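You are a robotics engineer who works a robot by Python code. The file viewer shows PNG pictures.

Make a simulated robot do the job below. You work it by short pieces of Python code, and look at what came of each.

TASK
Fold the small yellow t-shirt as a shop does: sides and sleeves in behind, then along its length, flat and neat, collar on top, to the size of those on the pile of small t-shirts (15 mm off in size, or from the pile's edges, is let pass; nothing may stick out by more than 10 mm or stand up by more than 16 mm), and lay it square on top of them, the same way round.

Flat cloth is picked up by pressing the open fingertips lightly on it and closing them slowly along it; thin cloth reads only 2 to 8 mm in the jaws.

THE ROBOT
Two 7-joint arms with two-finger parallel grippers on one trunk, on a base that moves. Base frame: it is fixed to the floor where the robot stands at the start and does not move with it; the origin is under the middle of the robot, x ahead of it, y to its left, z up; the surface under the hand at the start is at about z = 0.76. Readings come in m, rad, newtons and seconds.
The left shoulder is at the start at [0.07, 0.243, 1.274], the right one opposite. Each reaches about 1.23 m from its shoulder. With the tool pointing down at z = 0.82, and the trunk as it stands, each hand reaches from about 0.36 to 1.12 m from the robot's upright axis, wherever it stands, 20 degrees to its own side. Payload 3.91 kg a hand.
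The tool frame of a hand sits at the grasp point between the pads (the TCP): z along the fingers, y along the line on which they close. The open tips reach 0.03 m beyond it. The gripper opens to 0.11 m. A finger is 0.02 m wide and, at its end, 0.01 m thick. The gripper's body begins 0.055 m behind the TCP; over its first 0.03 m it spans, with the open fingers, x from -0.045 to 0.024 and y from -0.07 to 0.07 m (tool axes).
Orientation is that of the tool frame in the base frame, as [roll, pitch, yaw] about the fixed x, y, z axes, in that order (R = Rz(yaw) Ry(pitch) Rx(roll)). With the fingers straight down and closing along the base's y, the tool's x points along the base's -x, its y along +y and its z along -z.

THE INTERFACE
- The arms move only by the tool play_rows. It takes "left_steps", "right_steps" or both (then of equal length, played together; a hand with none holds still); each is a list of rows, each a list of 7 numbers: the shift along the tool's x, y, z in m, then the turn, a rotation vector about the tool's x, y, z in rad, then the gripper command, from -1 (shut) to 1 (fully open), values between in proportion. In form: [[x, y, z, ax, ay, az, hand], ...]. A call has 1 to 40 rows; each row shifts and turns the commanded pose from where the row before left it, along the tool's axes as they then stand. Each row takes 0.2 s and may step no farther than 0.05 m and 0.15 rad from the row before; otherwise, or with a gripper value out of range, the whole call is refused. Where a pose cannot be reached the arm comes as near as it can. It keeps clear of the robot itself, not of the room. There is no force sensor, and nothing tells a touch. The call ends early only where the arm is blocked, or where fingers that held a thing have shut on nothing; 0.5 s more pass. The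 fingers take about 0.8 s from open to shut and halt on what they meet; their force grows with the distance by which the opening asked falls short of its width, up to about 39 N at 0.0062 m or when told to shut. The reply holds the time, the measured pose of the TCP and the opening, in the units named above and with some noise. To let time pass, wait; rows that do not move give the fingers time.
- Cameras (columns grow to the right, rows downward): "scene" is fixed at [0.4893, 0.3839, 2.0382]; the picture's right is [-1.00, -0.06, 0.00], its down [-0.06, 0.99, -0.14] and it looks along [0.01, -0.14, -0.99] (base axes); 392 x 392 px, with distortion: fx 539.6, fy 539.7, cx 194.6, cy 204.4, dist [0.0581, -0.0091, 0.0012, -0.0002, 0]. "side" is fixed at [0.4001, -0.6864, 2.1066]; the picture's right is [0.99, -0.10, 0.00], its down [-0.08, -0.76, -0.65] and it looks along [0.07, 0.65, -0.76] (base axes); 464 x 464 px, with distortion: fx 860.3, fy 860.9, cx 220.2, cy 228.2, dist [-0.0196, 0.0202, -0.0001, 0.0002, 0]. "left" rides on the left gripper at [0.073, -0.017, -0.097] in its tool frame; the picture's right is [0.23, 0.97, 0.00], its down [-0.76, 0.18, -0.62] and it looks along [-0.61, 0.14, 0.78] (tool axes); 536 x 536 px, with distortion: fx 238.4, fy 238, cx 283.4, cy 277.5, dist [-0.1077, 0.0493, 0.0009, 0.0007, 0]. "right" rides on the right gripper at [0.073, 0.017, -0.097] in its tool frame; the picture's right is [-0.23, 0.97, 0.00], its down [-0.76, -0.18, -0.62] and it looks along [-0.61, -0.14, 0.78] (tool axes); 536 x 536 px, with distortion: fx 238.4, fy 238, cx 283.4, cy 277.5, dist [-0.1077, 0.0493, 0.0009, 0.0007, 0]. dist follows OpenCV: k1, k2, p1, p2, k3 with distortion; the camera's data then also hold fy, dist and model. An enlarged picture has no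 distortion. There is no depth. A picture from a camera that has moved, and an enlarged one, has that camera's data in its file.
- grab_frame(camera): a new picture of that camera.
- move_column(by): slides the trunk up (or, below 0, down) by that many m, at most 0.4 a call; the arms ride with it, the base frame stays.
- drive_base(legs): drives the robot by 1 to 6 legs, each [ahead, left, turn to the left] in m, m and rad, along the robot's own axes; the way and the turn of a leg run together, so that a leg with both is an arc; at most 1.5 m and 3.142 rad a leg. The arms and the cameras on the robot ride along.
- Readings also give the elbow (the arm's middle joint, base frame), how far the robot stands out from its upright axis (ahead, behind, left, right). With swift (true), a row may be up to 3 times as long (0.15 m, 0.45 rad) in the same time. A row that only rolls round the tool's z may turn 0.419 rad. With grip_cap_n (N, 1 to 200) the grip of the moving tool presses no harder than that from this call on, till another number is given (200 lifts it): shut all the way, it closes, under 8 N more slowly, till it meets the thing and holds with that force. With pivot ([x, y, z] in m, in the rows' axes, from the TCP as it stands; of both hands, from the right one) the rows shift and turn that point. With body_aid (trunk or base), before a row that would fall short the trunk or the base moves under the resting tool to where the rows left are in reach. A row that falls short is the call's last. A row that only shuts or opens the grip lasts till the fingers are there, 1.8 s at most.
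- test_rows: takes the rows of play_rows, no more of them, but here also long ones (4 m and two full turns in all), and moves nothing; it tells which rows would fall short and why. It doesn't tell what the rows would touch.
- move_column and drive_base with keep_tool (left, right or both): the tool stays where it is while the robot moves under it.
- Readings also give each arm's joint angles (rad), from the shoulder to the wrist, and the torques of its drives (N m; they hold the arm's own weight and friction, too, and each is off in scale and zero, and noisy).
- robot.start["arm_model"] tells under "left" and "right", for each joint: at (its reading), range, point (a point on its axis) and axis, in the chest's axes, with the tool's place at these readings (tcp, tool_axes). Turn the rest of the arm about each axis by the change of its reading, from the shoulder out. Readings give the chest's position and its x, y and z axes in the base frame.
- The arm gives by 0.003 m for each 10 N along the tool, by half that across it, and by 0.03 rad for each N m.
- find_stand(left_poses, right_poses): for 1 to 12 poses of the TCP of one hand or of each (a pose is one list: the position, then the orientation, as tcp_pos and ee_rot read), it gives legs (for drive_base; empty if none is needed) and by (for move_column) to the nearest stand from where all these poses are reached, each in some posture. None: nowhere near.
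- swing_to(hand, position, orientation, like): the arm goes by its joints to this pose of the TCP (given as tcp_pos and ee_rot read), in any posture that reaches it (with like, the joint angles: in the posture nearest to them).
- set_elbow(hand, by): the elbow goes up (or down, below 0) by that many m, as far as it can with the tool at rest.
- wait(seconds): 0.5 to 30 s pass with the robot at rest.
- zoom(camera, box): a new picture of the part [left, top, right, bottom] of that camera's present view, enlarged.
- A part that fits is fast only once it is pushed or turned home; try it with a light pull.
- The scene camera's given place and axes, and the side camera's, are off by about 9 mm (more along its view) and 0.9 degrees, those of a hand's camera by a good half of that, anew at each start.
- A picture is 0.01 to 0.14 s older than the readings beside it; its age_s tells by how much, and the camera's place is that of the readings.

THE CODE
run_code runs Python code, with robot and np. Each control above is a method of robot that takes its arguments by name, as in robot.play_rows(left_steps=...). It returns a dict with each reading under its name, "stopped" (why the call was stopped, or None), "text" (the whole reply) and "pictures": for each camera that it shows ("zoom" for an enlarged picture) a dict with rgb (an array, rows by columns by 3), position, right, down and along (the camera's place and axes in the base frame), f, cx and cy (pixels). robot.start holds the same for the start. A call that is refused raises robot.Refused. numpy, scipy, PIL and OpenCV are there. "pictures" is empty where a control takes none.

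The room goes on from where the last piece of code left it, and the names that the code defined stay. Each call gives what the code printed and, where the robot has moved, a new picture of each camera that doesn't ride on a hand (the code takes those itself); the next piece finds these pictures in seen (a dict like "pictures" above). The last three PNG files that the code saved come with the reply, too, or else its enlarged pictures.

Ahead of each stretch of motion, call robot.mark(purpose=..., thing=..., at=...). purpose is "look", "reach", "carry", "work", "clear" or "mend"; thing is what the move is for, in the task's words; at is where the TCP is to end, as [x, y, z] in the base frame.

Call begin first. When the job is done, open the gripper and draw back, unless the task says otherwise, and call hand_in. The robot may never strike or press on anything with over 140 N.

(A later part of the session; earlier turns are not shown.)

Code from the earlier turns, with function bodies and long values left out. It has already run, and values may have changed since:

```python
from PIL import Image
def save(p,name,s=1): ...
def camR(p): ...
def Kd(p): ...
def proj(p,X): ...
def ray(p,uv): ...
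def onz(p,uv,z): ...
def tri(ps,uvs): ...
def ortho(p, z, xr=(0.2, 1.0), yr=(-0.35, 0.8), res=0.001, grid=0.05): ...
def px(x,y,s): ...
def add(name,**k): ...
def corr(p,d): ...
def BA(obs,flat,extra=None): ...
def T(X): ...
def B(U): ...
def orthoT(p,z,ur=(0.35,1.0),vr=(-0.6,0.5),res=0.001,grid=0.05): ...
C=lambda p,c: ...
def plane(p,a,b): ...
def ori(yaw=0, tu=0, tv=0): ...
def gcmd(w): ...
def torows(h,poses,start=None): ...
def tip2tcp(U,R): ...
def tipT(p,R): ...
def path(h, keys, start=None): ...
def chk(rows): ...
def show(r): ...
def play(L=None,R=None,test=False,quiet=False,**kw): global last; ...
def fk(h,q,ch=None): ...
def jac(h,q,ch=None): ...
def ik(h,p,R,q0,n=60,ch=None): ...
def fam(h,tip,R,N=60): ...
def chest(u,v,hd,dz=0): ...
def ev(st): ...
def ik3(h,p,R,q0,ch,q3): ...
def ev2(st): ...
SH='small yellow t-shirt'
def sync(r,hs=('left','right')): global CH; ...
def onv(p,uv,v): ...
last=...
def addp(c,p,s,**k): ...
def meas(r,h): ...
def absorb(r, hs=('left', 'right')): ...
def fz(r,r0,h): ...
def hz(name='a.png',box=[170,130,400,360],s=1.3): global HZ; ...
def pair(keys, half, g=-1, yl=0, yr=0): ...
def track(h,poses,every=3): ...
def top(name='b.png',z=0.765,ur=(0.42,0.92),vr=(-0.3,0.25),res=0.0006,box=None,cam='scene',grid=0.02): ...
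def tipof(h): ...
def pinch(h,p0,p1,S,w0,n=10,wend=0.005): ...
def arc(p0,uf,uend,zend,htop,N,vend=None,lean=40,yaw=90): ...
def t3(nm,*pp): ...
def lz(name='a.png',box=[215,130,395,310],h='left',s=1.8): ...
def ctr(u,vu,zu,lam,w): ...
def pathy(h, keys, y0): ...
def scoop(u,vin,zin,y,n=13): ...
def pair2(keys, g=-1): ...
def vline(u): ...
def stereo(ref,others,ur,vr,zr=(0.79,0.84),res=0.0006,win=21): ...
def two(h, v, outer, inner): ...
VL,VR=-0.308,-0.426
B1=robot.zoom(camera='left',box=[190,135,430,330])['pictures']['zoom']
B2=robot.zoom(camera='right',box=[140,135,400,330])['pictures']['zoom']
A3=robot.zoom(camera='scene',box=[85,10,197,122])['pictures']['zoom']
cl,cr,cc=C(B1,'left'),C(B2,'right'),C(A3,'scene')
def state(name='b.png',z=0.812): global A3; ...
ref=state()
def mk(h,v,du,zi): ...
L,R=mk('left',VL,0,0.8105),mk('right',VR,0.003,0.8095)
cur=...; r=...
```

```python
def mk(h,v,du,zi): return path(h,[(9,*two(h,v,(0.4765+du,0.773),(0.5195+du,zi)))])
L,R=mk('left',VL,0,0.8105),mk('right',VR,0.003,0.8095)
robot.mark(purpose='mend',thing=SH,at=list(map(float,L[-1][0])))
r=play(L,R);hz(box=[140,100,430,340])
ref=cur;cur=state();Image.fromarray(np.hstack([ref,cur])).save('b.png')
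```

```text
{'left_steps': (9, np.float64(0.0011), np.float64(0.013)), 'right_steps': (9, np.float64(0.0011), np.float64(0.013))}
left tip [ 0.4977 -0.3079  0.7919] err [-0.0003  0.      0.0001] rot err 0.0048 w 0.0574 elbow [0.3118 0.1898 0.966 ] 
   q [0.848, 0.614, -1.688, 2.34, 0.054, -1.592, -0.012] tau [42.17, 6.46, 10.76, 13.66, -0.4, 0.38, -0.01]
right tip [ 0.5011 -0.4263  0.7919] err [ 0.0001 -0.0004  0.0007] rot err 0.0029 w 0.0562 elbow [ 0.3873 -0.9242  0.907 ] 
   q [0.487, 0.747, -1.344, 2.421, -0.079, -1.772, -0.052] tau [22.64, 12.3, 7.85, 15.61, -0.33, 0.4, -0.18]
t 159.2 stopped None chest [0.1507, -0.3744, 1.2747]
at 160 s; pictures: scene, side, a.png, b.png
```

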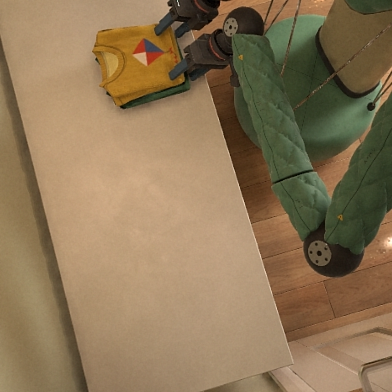

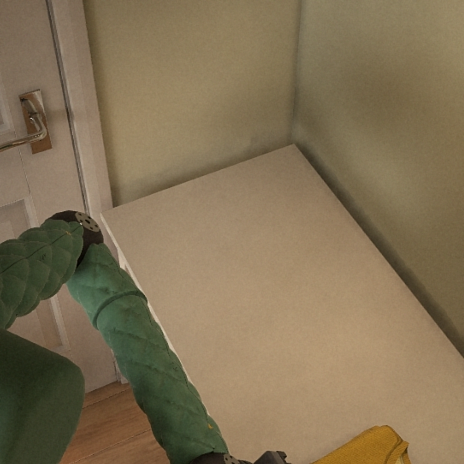

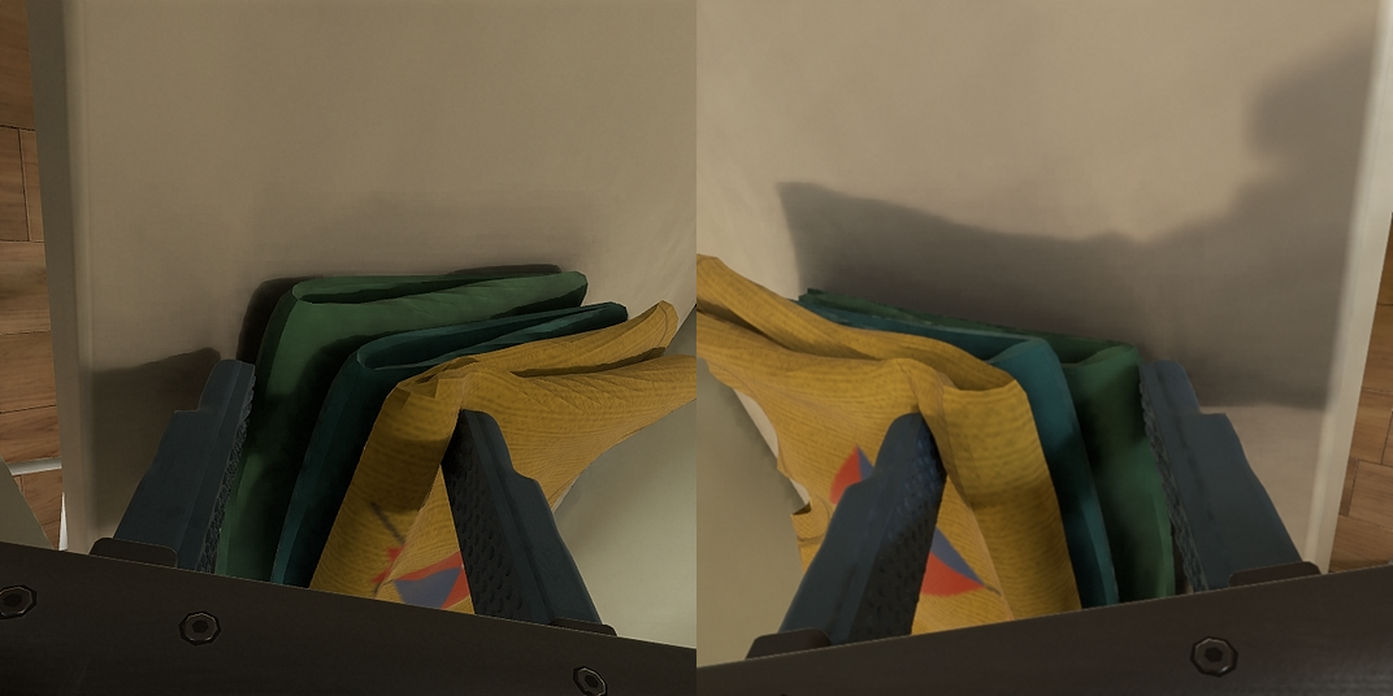

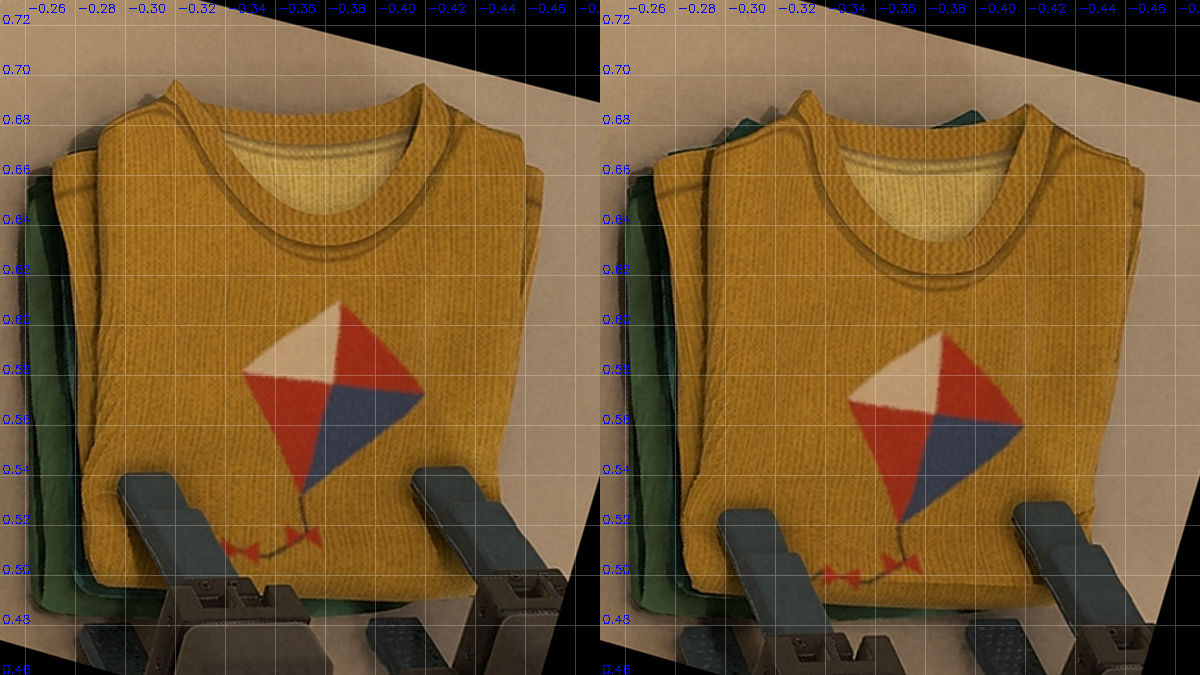

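```python
def mk(h,v,du,zi): return path(h,[(4,*two(h,v,(0.472+du,0.779),(0.519+du,0.822))),(8,*two(h,v,(0.462+du,0.812),(0.508+du,0.855)))])
L,R=mk('left',VL,0,0.8105),mk('right',VR,0.003,0.8095)
robot.mark(purpose='clear',thing=SH,at=list(map(float,L[-1][0])))
r=play(L,R);hz(box=[140,80,430,340])
ref=cur;cur=state();Image.fromarray(np.hstack([ref,cur])).save('b.png')
```

```text
{'left_steps': (8, np.float64(0.0114), np.float64(0.006)), 'right_steps': (8, np.float64(0.0113), np.float64(0.009))}
left tip [ 0.4849 -0.3081  0.834 ] err [-0.0002 -0.0003  0.0004] rot err 0.0076 w 0.0625 elbow [0.3203 0.1899 0.974 ] 
   q [0.874, 0.609, -1.681, 2.419, 0.047, -1.676, -0.012] tau [41.98, 6.48, 10.44, 13.89, -0.61, 0.25, -0.07]
right tip [ 0.4882 -0.4264  0.8337] err [ 0.0002 -0.0004  0.0002] rot err 0.0022 w 0.0632 elbow [ 0.397 -0.915  0.907] 
   q [0.511, 0.731, -1.356, 2.496, -0.117, -1.868, -0.068] tau [24.36, 11.42, 6.72, 15.53, -0.65, 0.35, 0.05]
t 162.2 stopped None chest [0.1507, -0.3744, 1.2741]
at 162 s; pictures: scene, side, a.png, b.png
```

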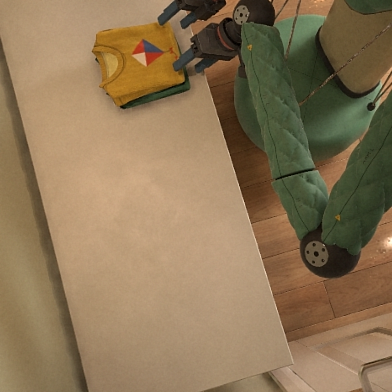

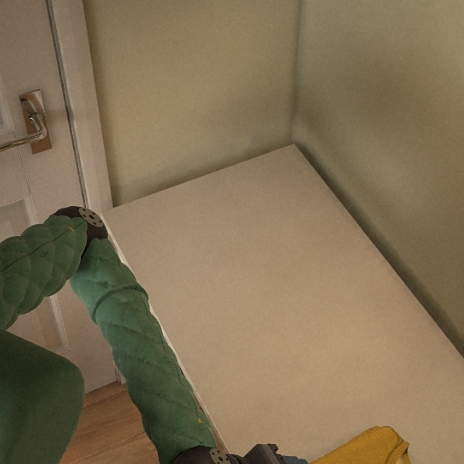

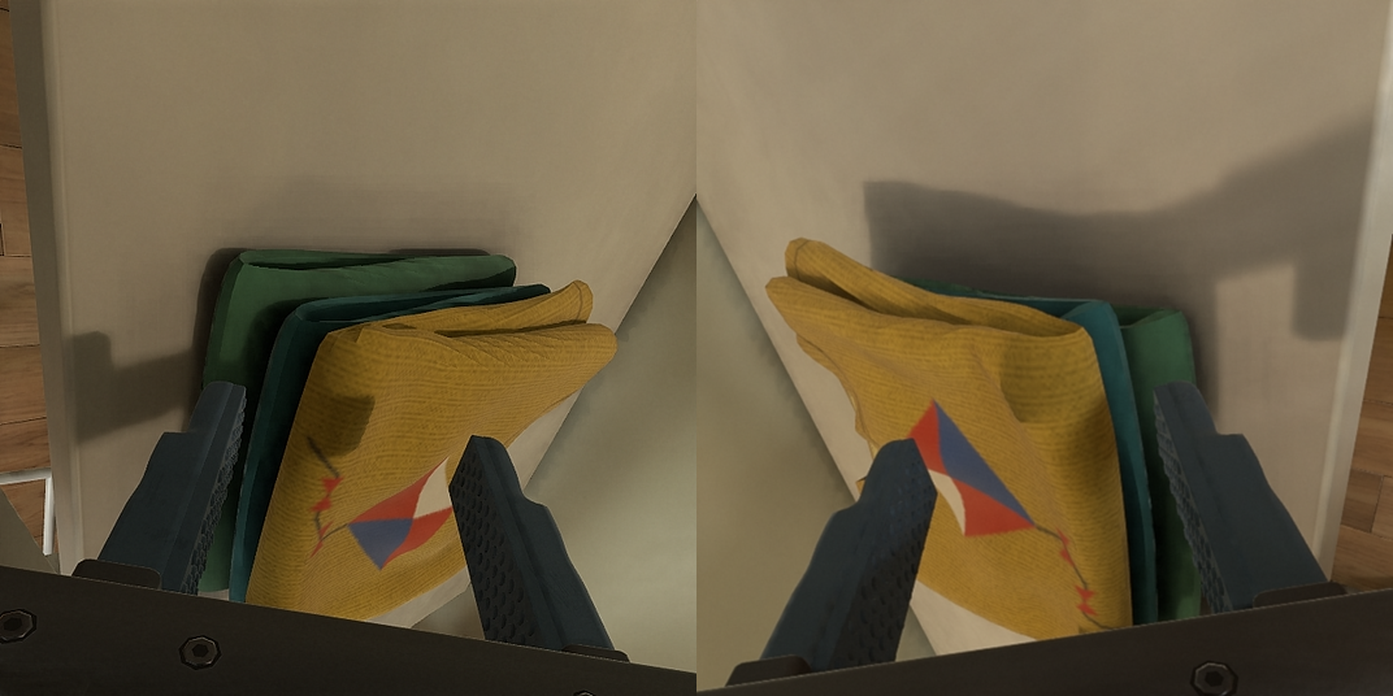

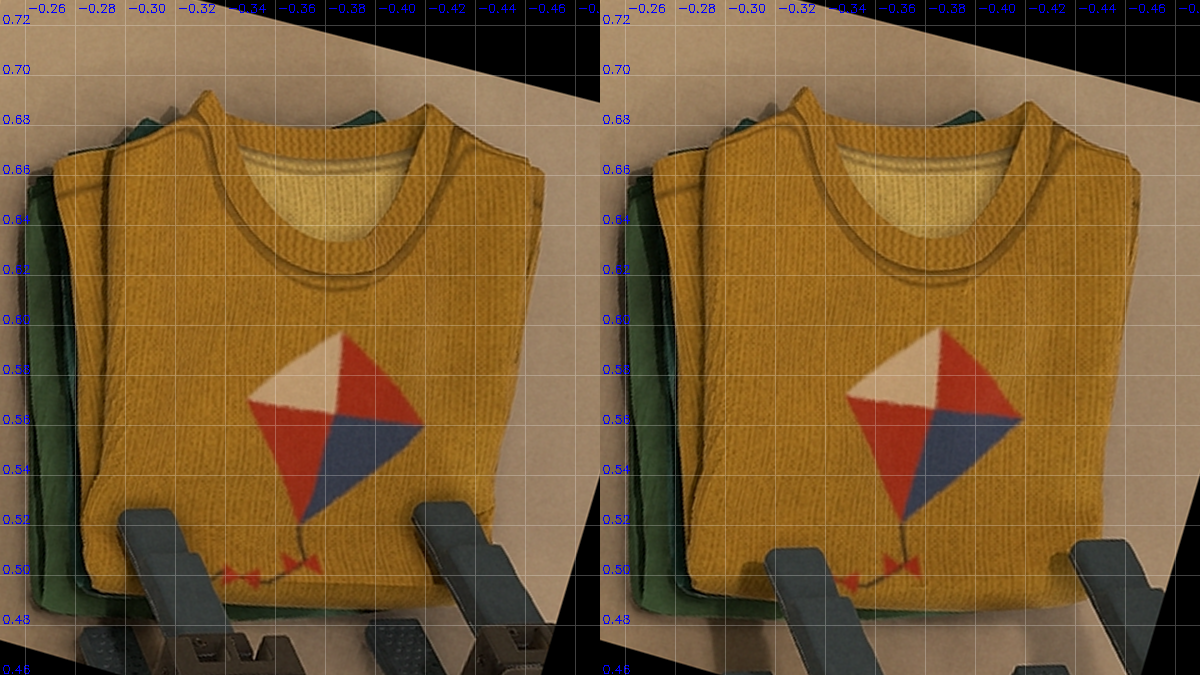

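```python
absorb(last);g=gcmd(0.03);SL,SR=ori(-89),ori(91)
pL=np.array([0.636,-0.258,0.792]);pR=np.array([0.633,-0.489,0.792])
L=path('left',[(7,[0.585,-0.268,0.85],ori(-89,-15),g),(11,pL+[0,0.003,0.03],SL,g),(14,pL,SL,g)])
R=path('right',[(7,[0.585,-0.478,0.85],ori(91,-15),g),(11,pR+[0,-0.003,0.03],SR,g),(14,pR,SR,g)])
track('right',R,5)
r=play(L,R,test=True)
if not any('fall short' in k for k in r):
    robot.mark(purpose='reach',thing=SH,at=list(map(float,L[-1][0])))
    r=play(L,R);hz(box=[130,120,450,380])
```

```text
right 0 elbow [ 0.4  -0.93  0.92] q [ 0.53  0.76 -1.28  2.48  0.04 -1.83 -0.08] 0.0
right 5 elbow [ 0.42 -0.96  0.97] q [ 0.6   0.84 -1.04  2.36  0.63 -1.75 -0.19] 0.0
right 10 elbow [ 0.44 -0.95  0.98] q [ 0.65  0.82 -0.95  2.1   1.   -1.74 -0.36] 0.0
right 13 elbow [ 0.43 -0.95  0.97] q [ 0.63  0.81 -0.98  2.07  0.97 -1.7  -0.37] 0.0
{'left_steps': (14, np.float64(0.0202), np.float64(0.071)), 'right_steps': (14, np.float64(0.0204), np.float64(0.07))}
every row is in reach
{'left_steps': (14, np.float64(0.0202), np.float64(0.071)), 'right_steps': (14, np.float64(0.0204), np.float64(0.07))}
left tip [ 0.6366 -0.2588  0.7912] err [ 0.0006 -0.0007 -0.0008] rot err 0.0029 w 0.0295 elbow [0.3813 0.1762 1.029 ] 
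   q [1.019, 0.557, -1.419, 1.911, 1.079, -1.58, -0.435] tau [60.42, 5.08, 15.34, 9.64, -0.05, 0.33, 0.03]
right tip [ 0.6326 -0.4892  0.7914] err [-0.0004 -0.0002 -0.0006] rot err 0.0024 w 0.0299 elbow [ 0.4315 -0.9488  0.966 ] 
   q [0.614, 0.819, -0.963, 2.103, 0.956, -1.714, -0.356] tau [33.56, 16.37, 12.54, 12.09, -0.13, 0.32, -0.13]
t 165.5 stopped None chest [0.1538, -0.3737, 1.2739]
at 165 s; pictures: scene, side, a.png
```

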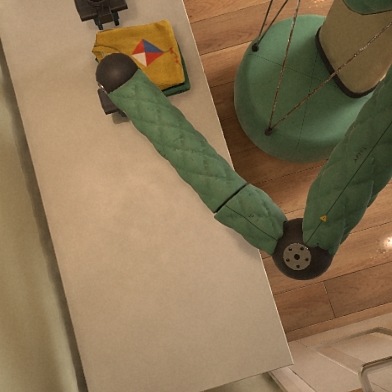

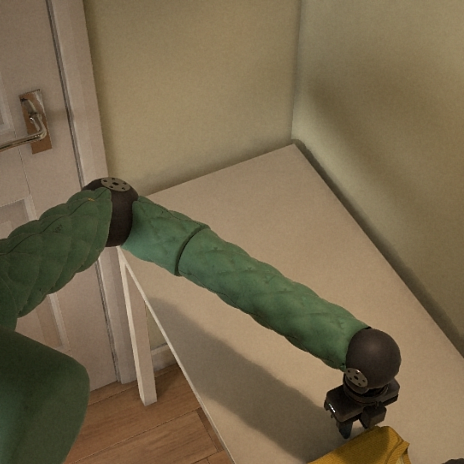

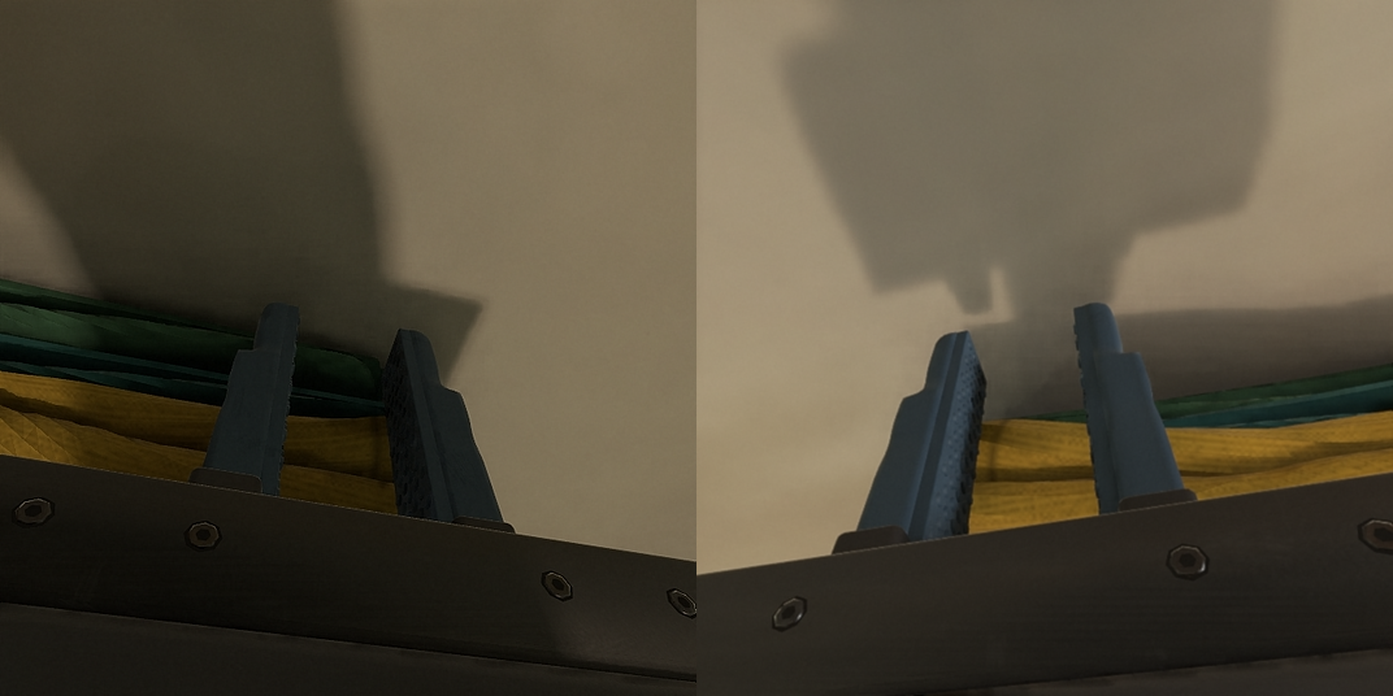

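```python
L=path('left',[(3,[0.636,-0.266,0.793],SL,g),(12,[0.636,-0.2795,0.8005],SL,g)])
R=path('right',[(3,[0.633,-0.480,0.793],SR,g),(12,[0.633,-0.461,0.8005],SR,g)])
robot.mark(purpose='work',thing=SH,at=list(map(float,L[-1][0])))
r=play(L,R);hz(box=[130,120,450,380])
ref=cur;cur=state();Image.fromarray(np.hstack([ref,cur])).save('b.png')
A2=robot.zoom(camera='side',box=[325,384,425,464])['pictures']['zoom'];save(A2,'c.png',2)
```

```text
{'left_steps': (12, np.float64(0.003), np.float64(0.0)), 'right_steps': (12, np.float64(0.0032), np.float64(0.0))}
left tip [ 0.637  -0.2806  0.8004] err [ 0.001  -0.0011 -0.0001] rot err 0.0021 w 0.0295 elbow [0.3954 0.1626 1.031 ] 
   q [1.038, 0.524, -1.428, 1.909, 1.087, -1.592, -0.401] tau [60.34, 4.42, 15.46, 9.8, -0.17, 0.31, -0.03]
right tip [ 0.6323 -0.4615  0.801 ] err [-0.0007 -0.0004  0.0005] rot err 0.0024 w 0.0299 elbow [ 0.4458 -0.9242  0.957 ] 
   q [0.641, 0.766, -0.974, 2.098, 0.951, -1.752, -0.325] tau [34.34, 14.15, 12.31, 12.89, -0.1, 0.43, -0.28]
t 168.4 stopped None chest [0.1538, -0.3736, 1.2733]
at 168 s; pictures: scene, side, a.png, b.png, c.png
```

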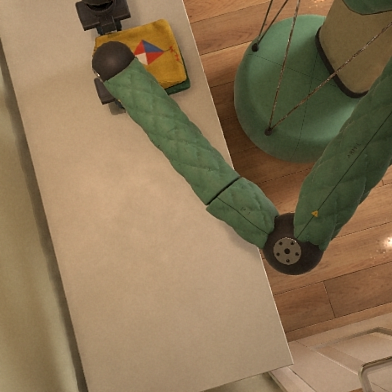

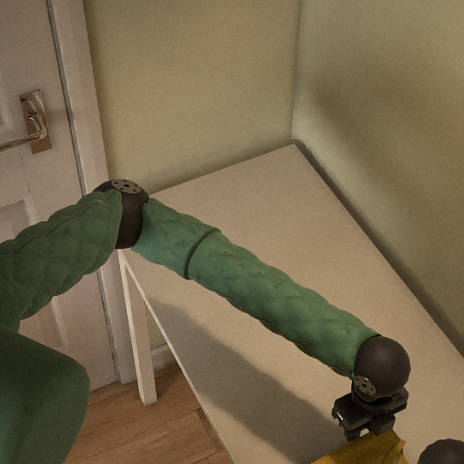

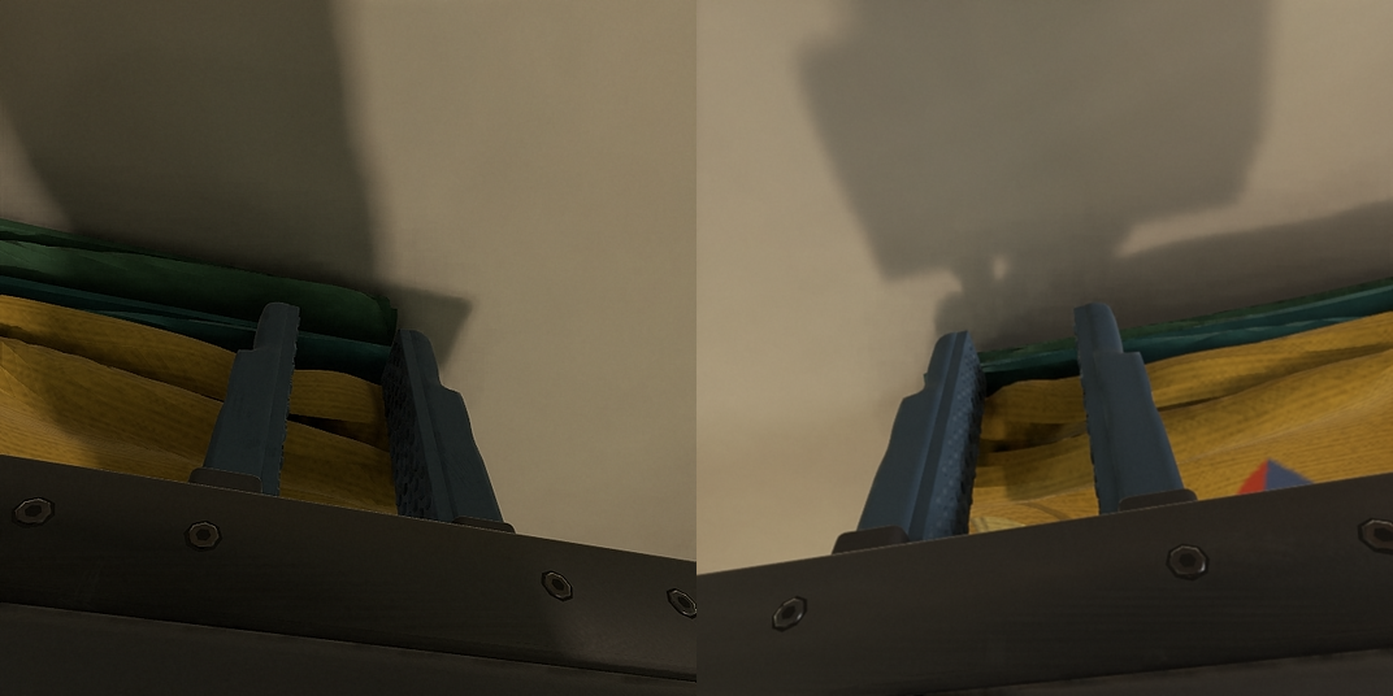

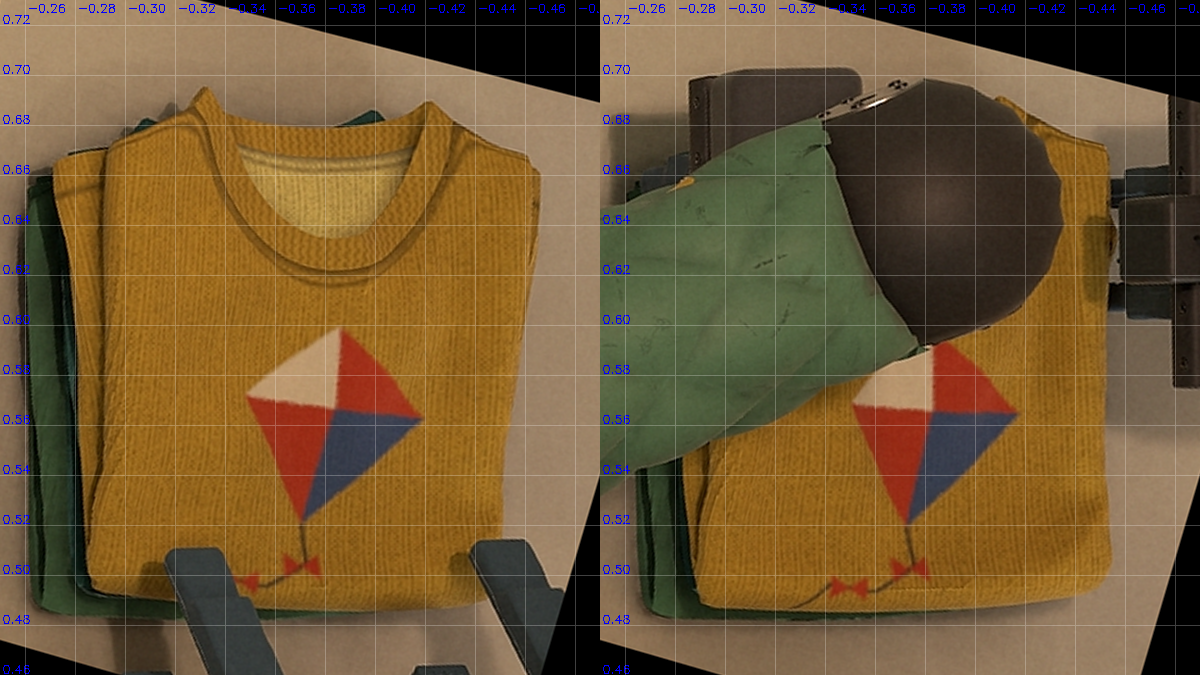

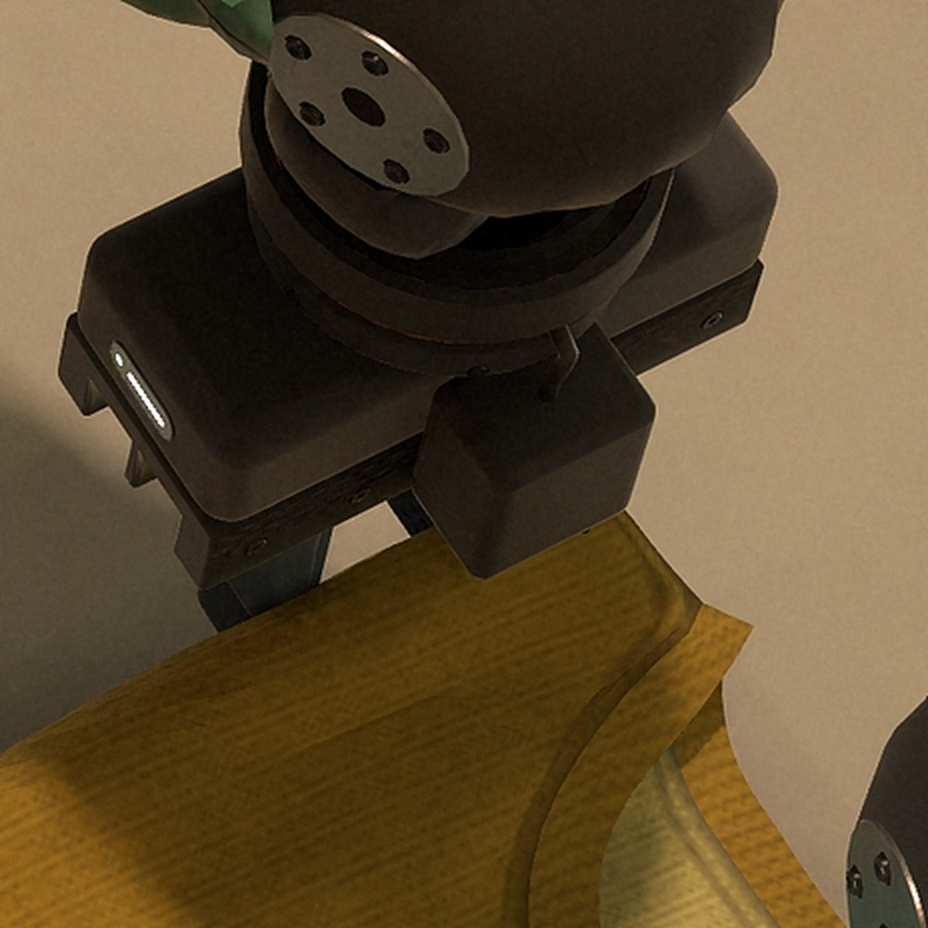

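```python
L=path('left',[(5,[0.636,-0.262,0.8005],SL,g),(8,[0.636,-0.24,0.805],SL,g)])
R=path('right',[(5,[0.633,-0.478,0.8005],SR,g),(8,[0.633,-0.50,0.805],SR,g)])
robot.mark(purpose='clear',thing=SH,at=list(map(float,L[-1][0])))
r=play(L,R);hz(box=[110,150,470,380])
ref=cur;cur=state();Image.fromarray(np.hstack([ref,cur])).save('b.png')
A2=robot.zoom(camera='side',box=[325,384,425,464])['pictures']['zoom'];save(A2,'c.png',2)
```

```text
{'left_steps': (8, np.float64(0.0088), np.float64(0.0)), 'right_steps': (8, np.float64(0.0088), np.float64(0.0))}
left tip [ 0.6366 -0.2411  0.8048] err [ 0.0006 -0.0011 -0.0002] rot err 0.0024 w 0.0295 elbow [0.376  0.1909 1.04  ] 
   q [1.038, 0.59, -1.414, 1.93, 1.101, -1.58, -0.447] tau [60.7, 5.53, 15.26, 8.41, -0.04, 0.13, 0.01]
right tip [ 0.6325 -0.5008  0.8058] err [-0.0005 -0.0007  0.0008] rot err 0.0029 w 0.0299 elbow [ 0.43   -0.9589  0.975 ] 
   q [0.618, 0.843, -0.946, 2.124, 0.981, -1.723, -0.36] tau [32.8, 16.36, 12.63, 10.58, -0.02, 0.13, -0.03]
t 170.3 stopped None chest [0.1532, -0.3738, 1.2733]
at 170 s; pictures: scene, side, a.png, b.png, c.png
```

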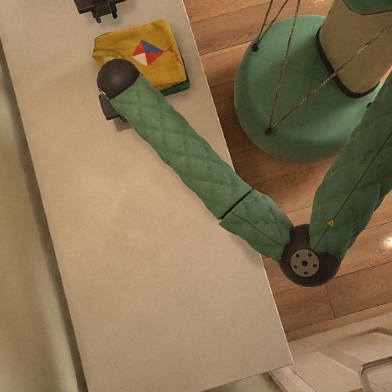

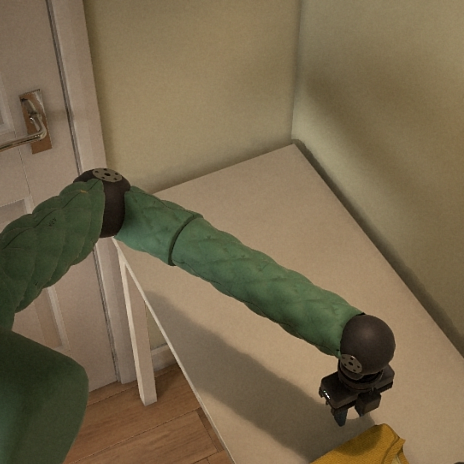

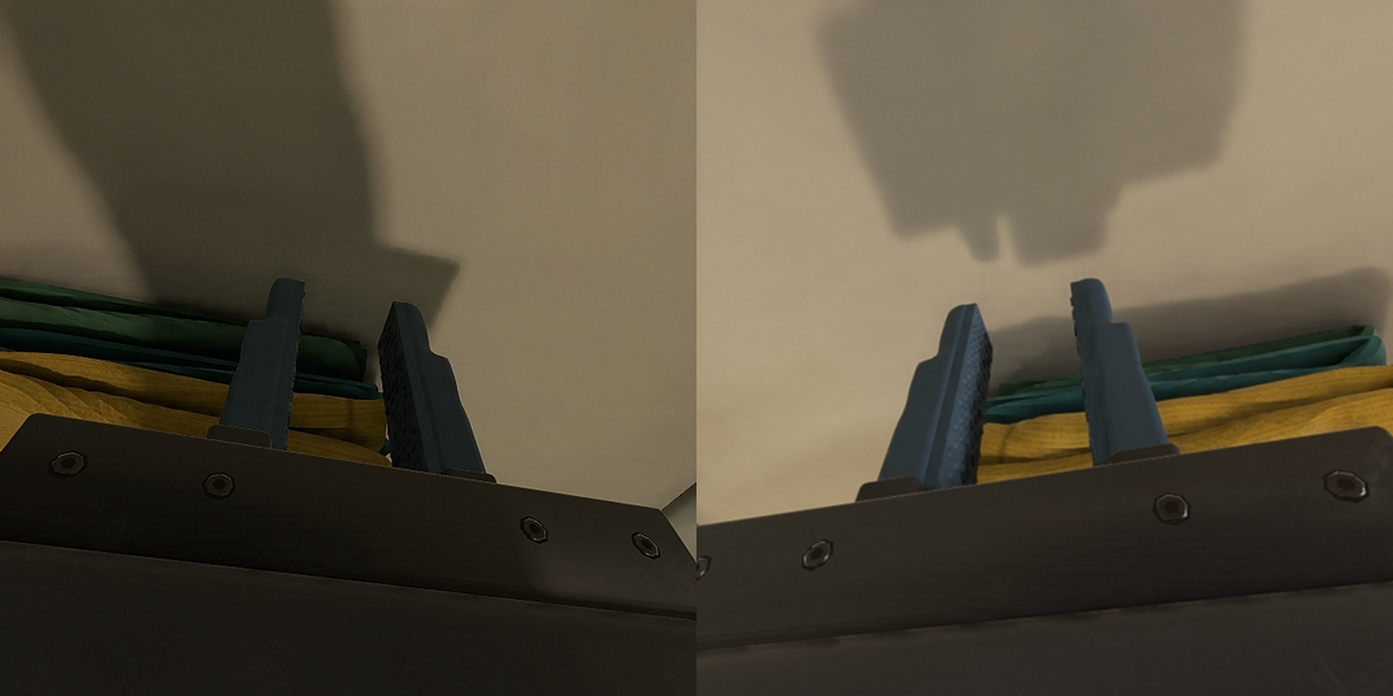

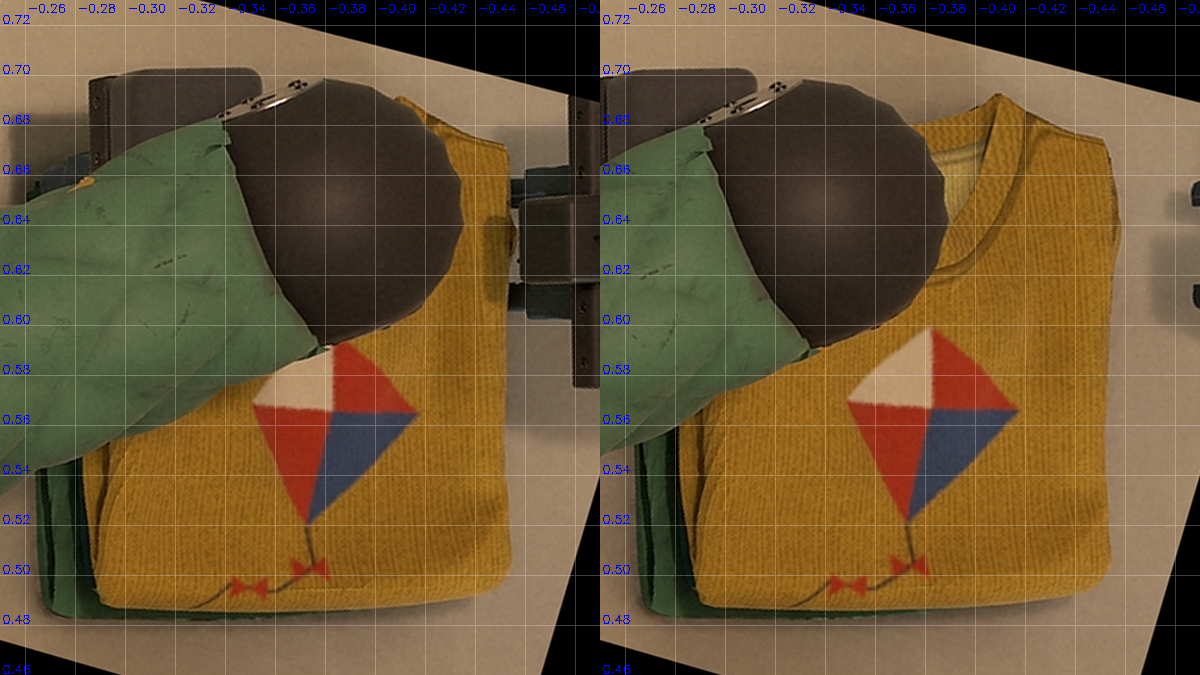

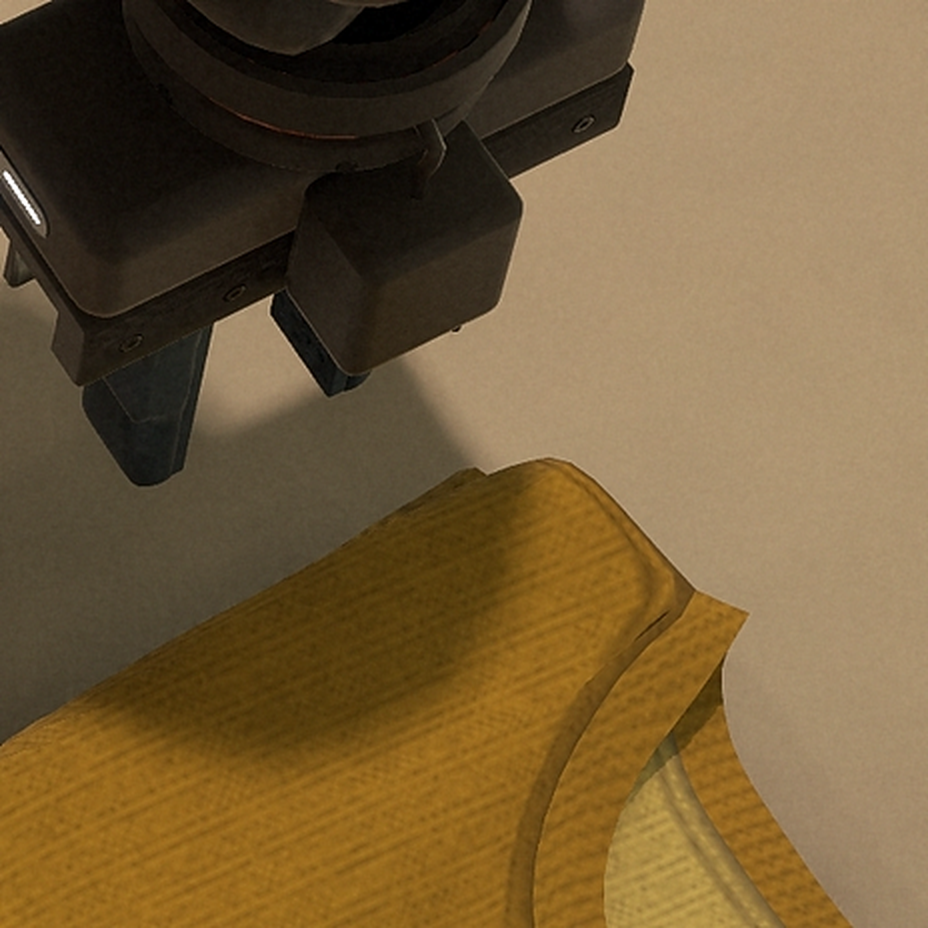

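```python
from PIL import Image
im=state(z=0.812)
Image.fromarray(im).save('st.png')
print(tipof('left') if True else None)
```

```text
[ 0.636 -0.24   0.805]
at 170 s; pictures: st.png
```

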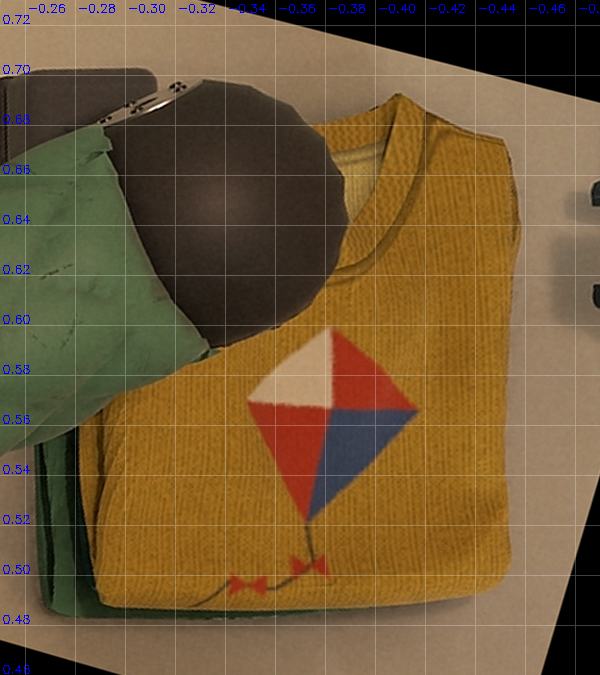

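```python
S0=robot.grab_frame(camera='side')['pictures']['side']
save(S0,'s0.png',2)
Lc=robot.grab_frame(camera='left')['pictures']['left']
Rc=robot.grab_frame(camera='right')['pictures']['right']
Image.fromarray(np.hstack([Lc['rgb'],Rc['rgb']])).resize((1608,804),Image.LANCZOS).save('h.png')
```

```text
at 170 s; pictures: s0.png, h.png
```

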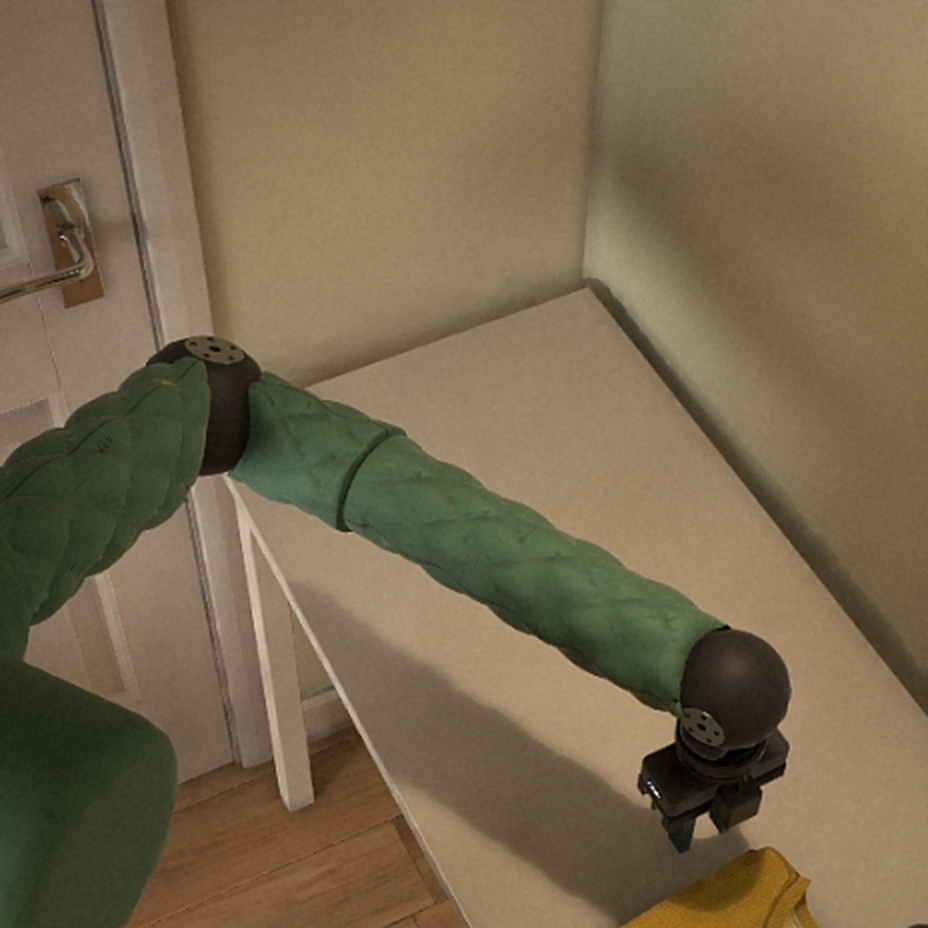

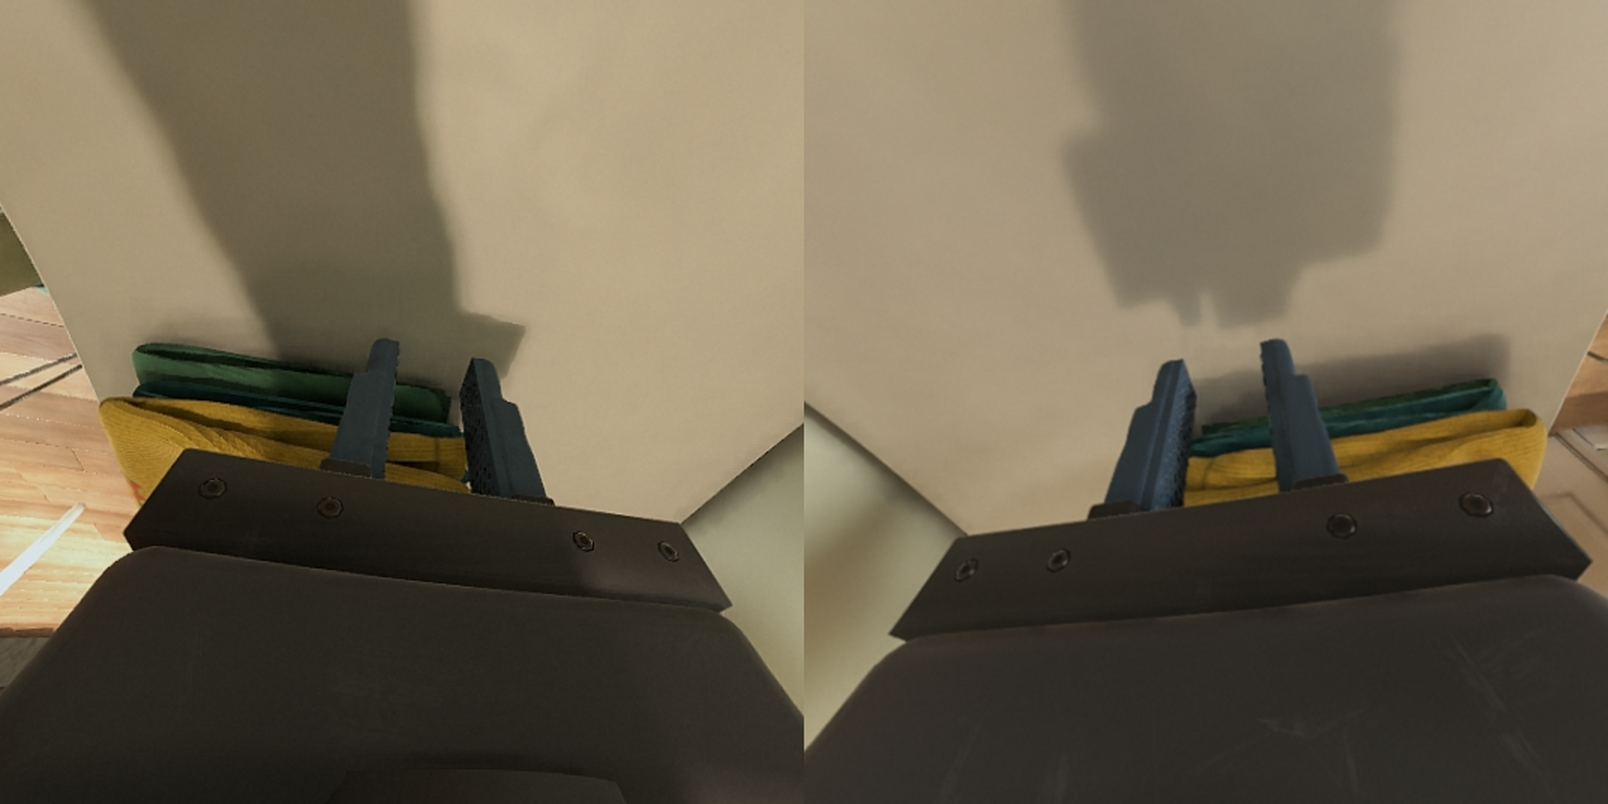

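```python
SZ=robot.zoom(camera='side',box=[290,344,410,464])['pictures']['zoom']
save(SZ,'sz.png',1.8)
LZ=robot.zoom(camera='left',box=[50,160,340,400])['pictures']['zoom']
RZ=robot.zoom(camera='right',box=[220,160,510,400])['pictures']['zoom']
print(LZ['rgb'].shape,SZ['rgb'].shape)
save(LZ,'lz.png',2);save(RZ,'rz.png',2)
```

```text
(536, 536, 3) (464, 464, 3)
at 170 s; pictures: sz.png, lz.png, rz.png
```

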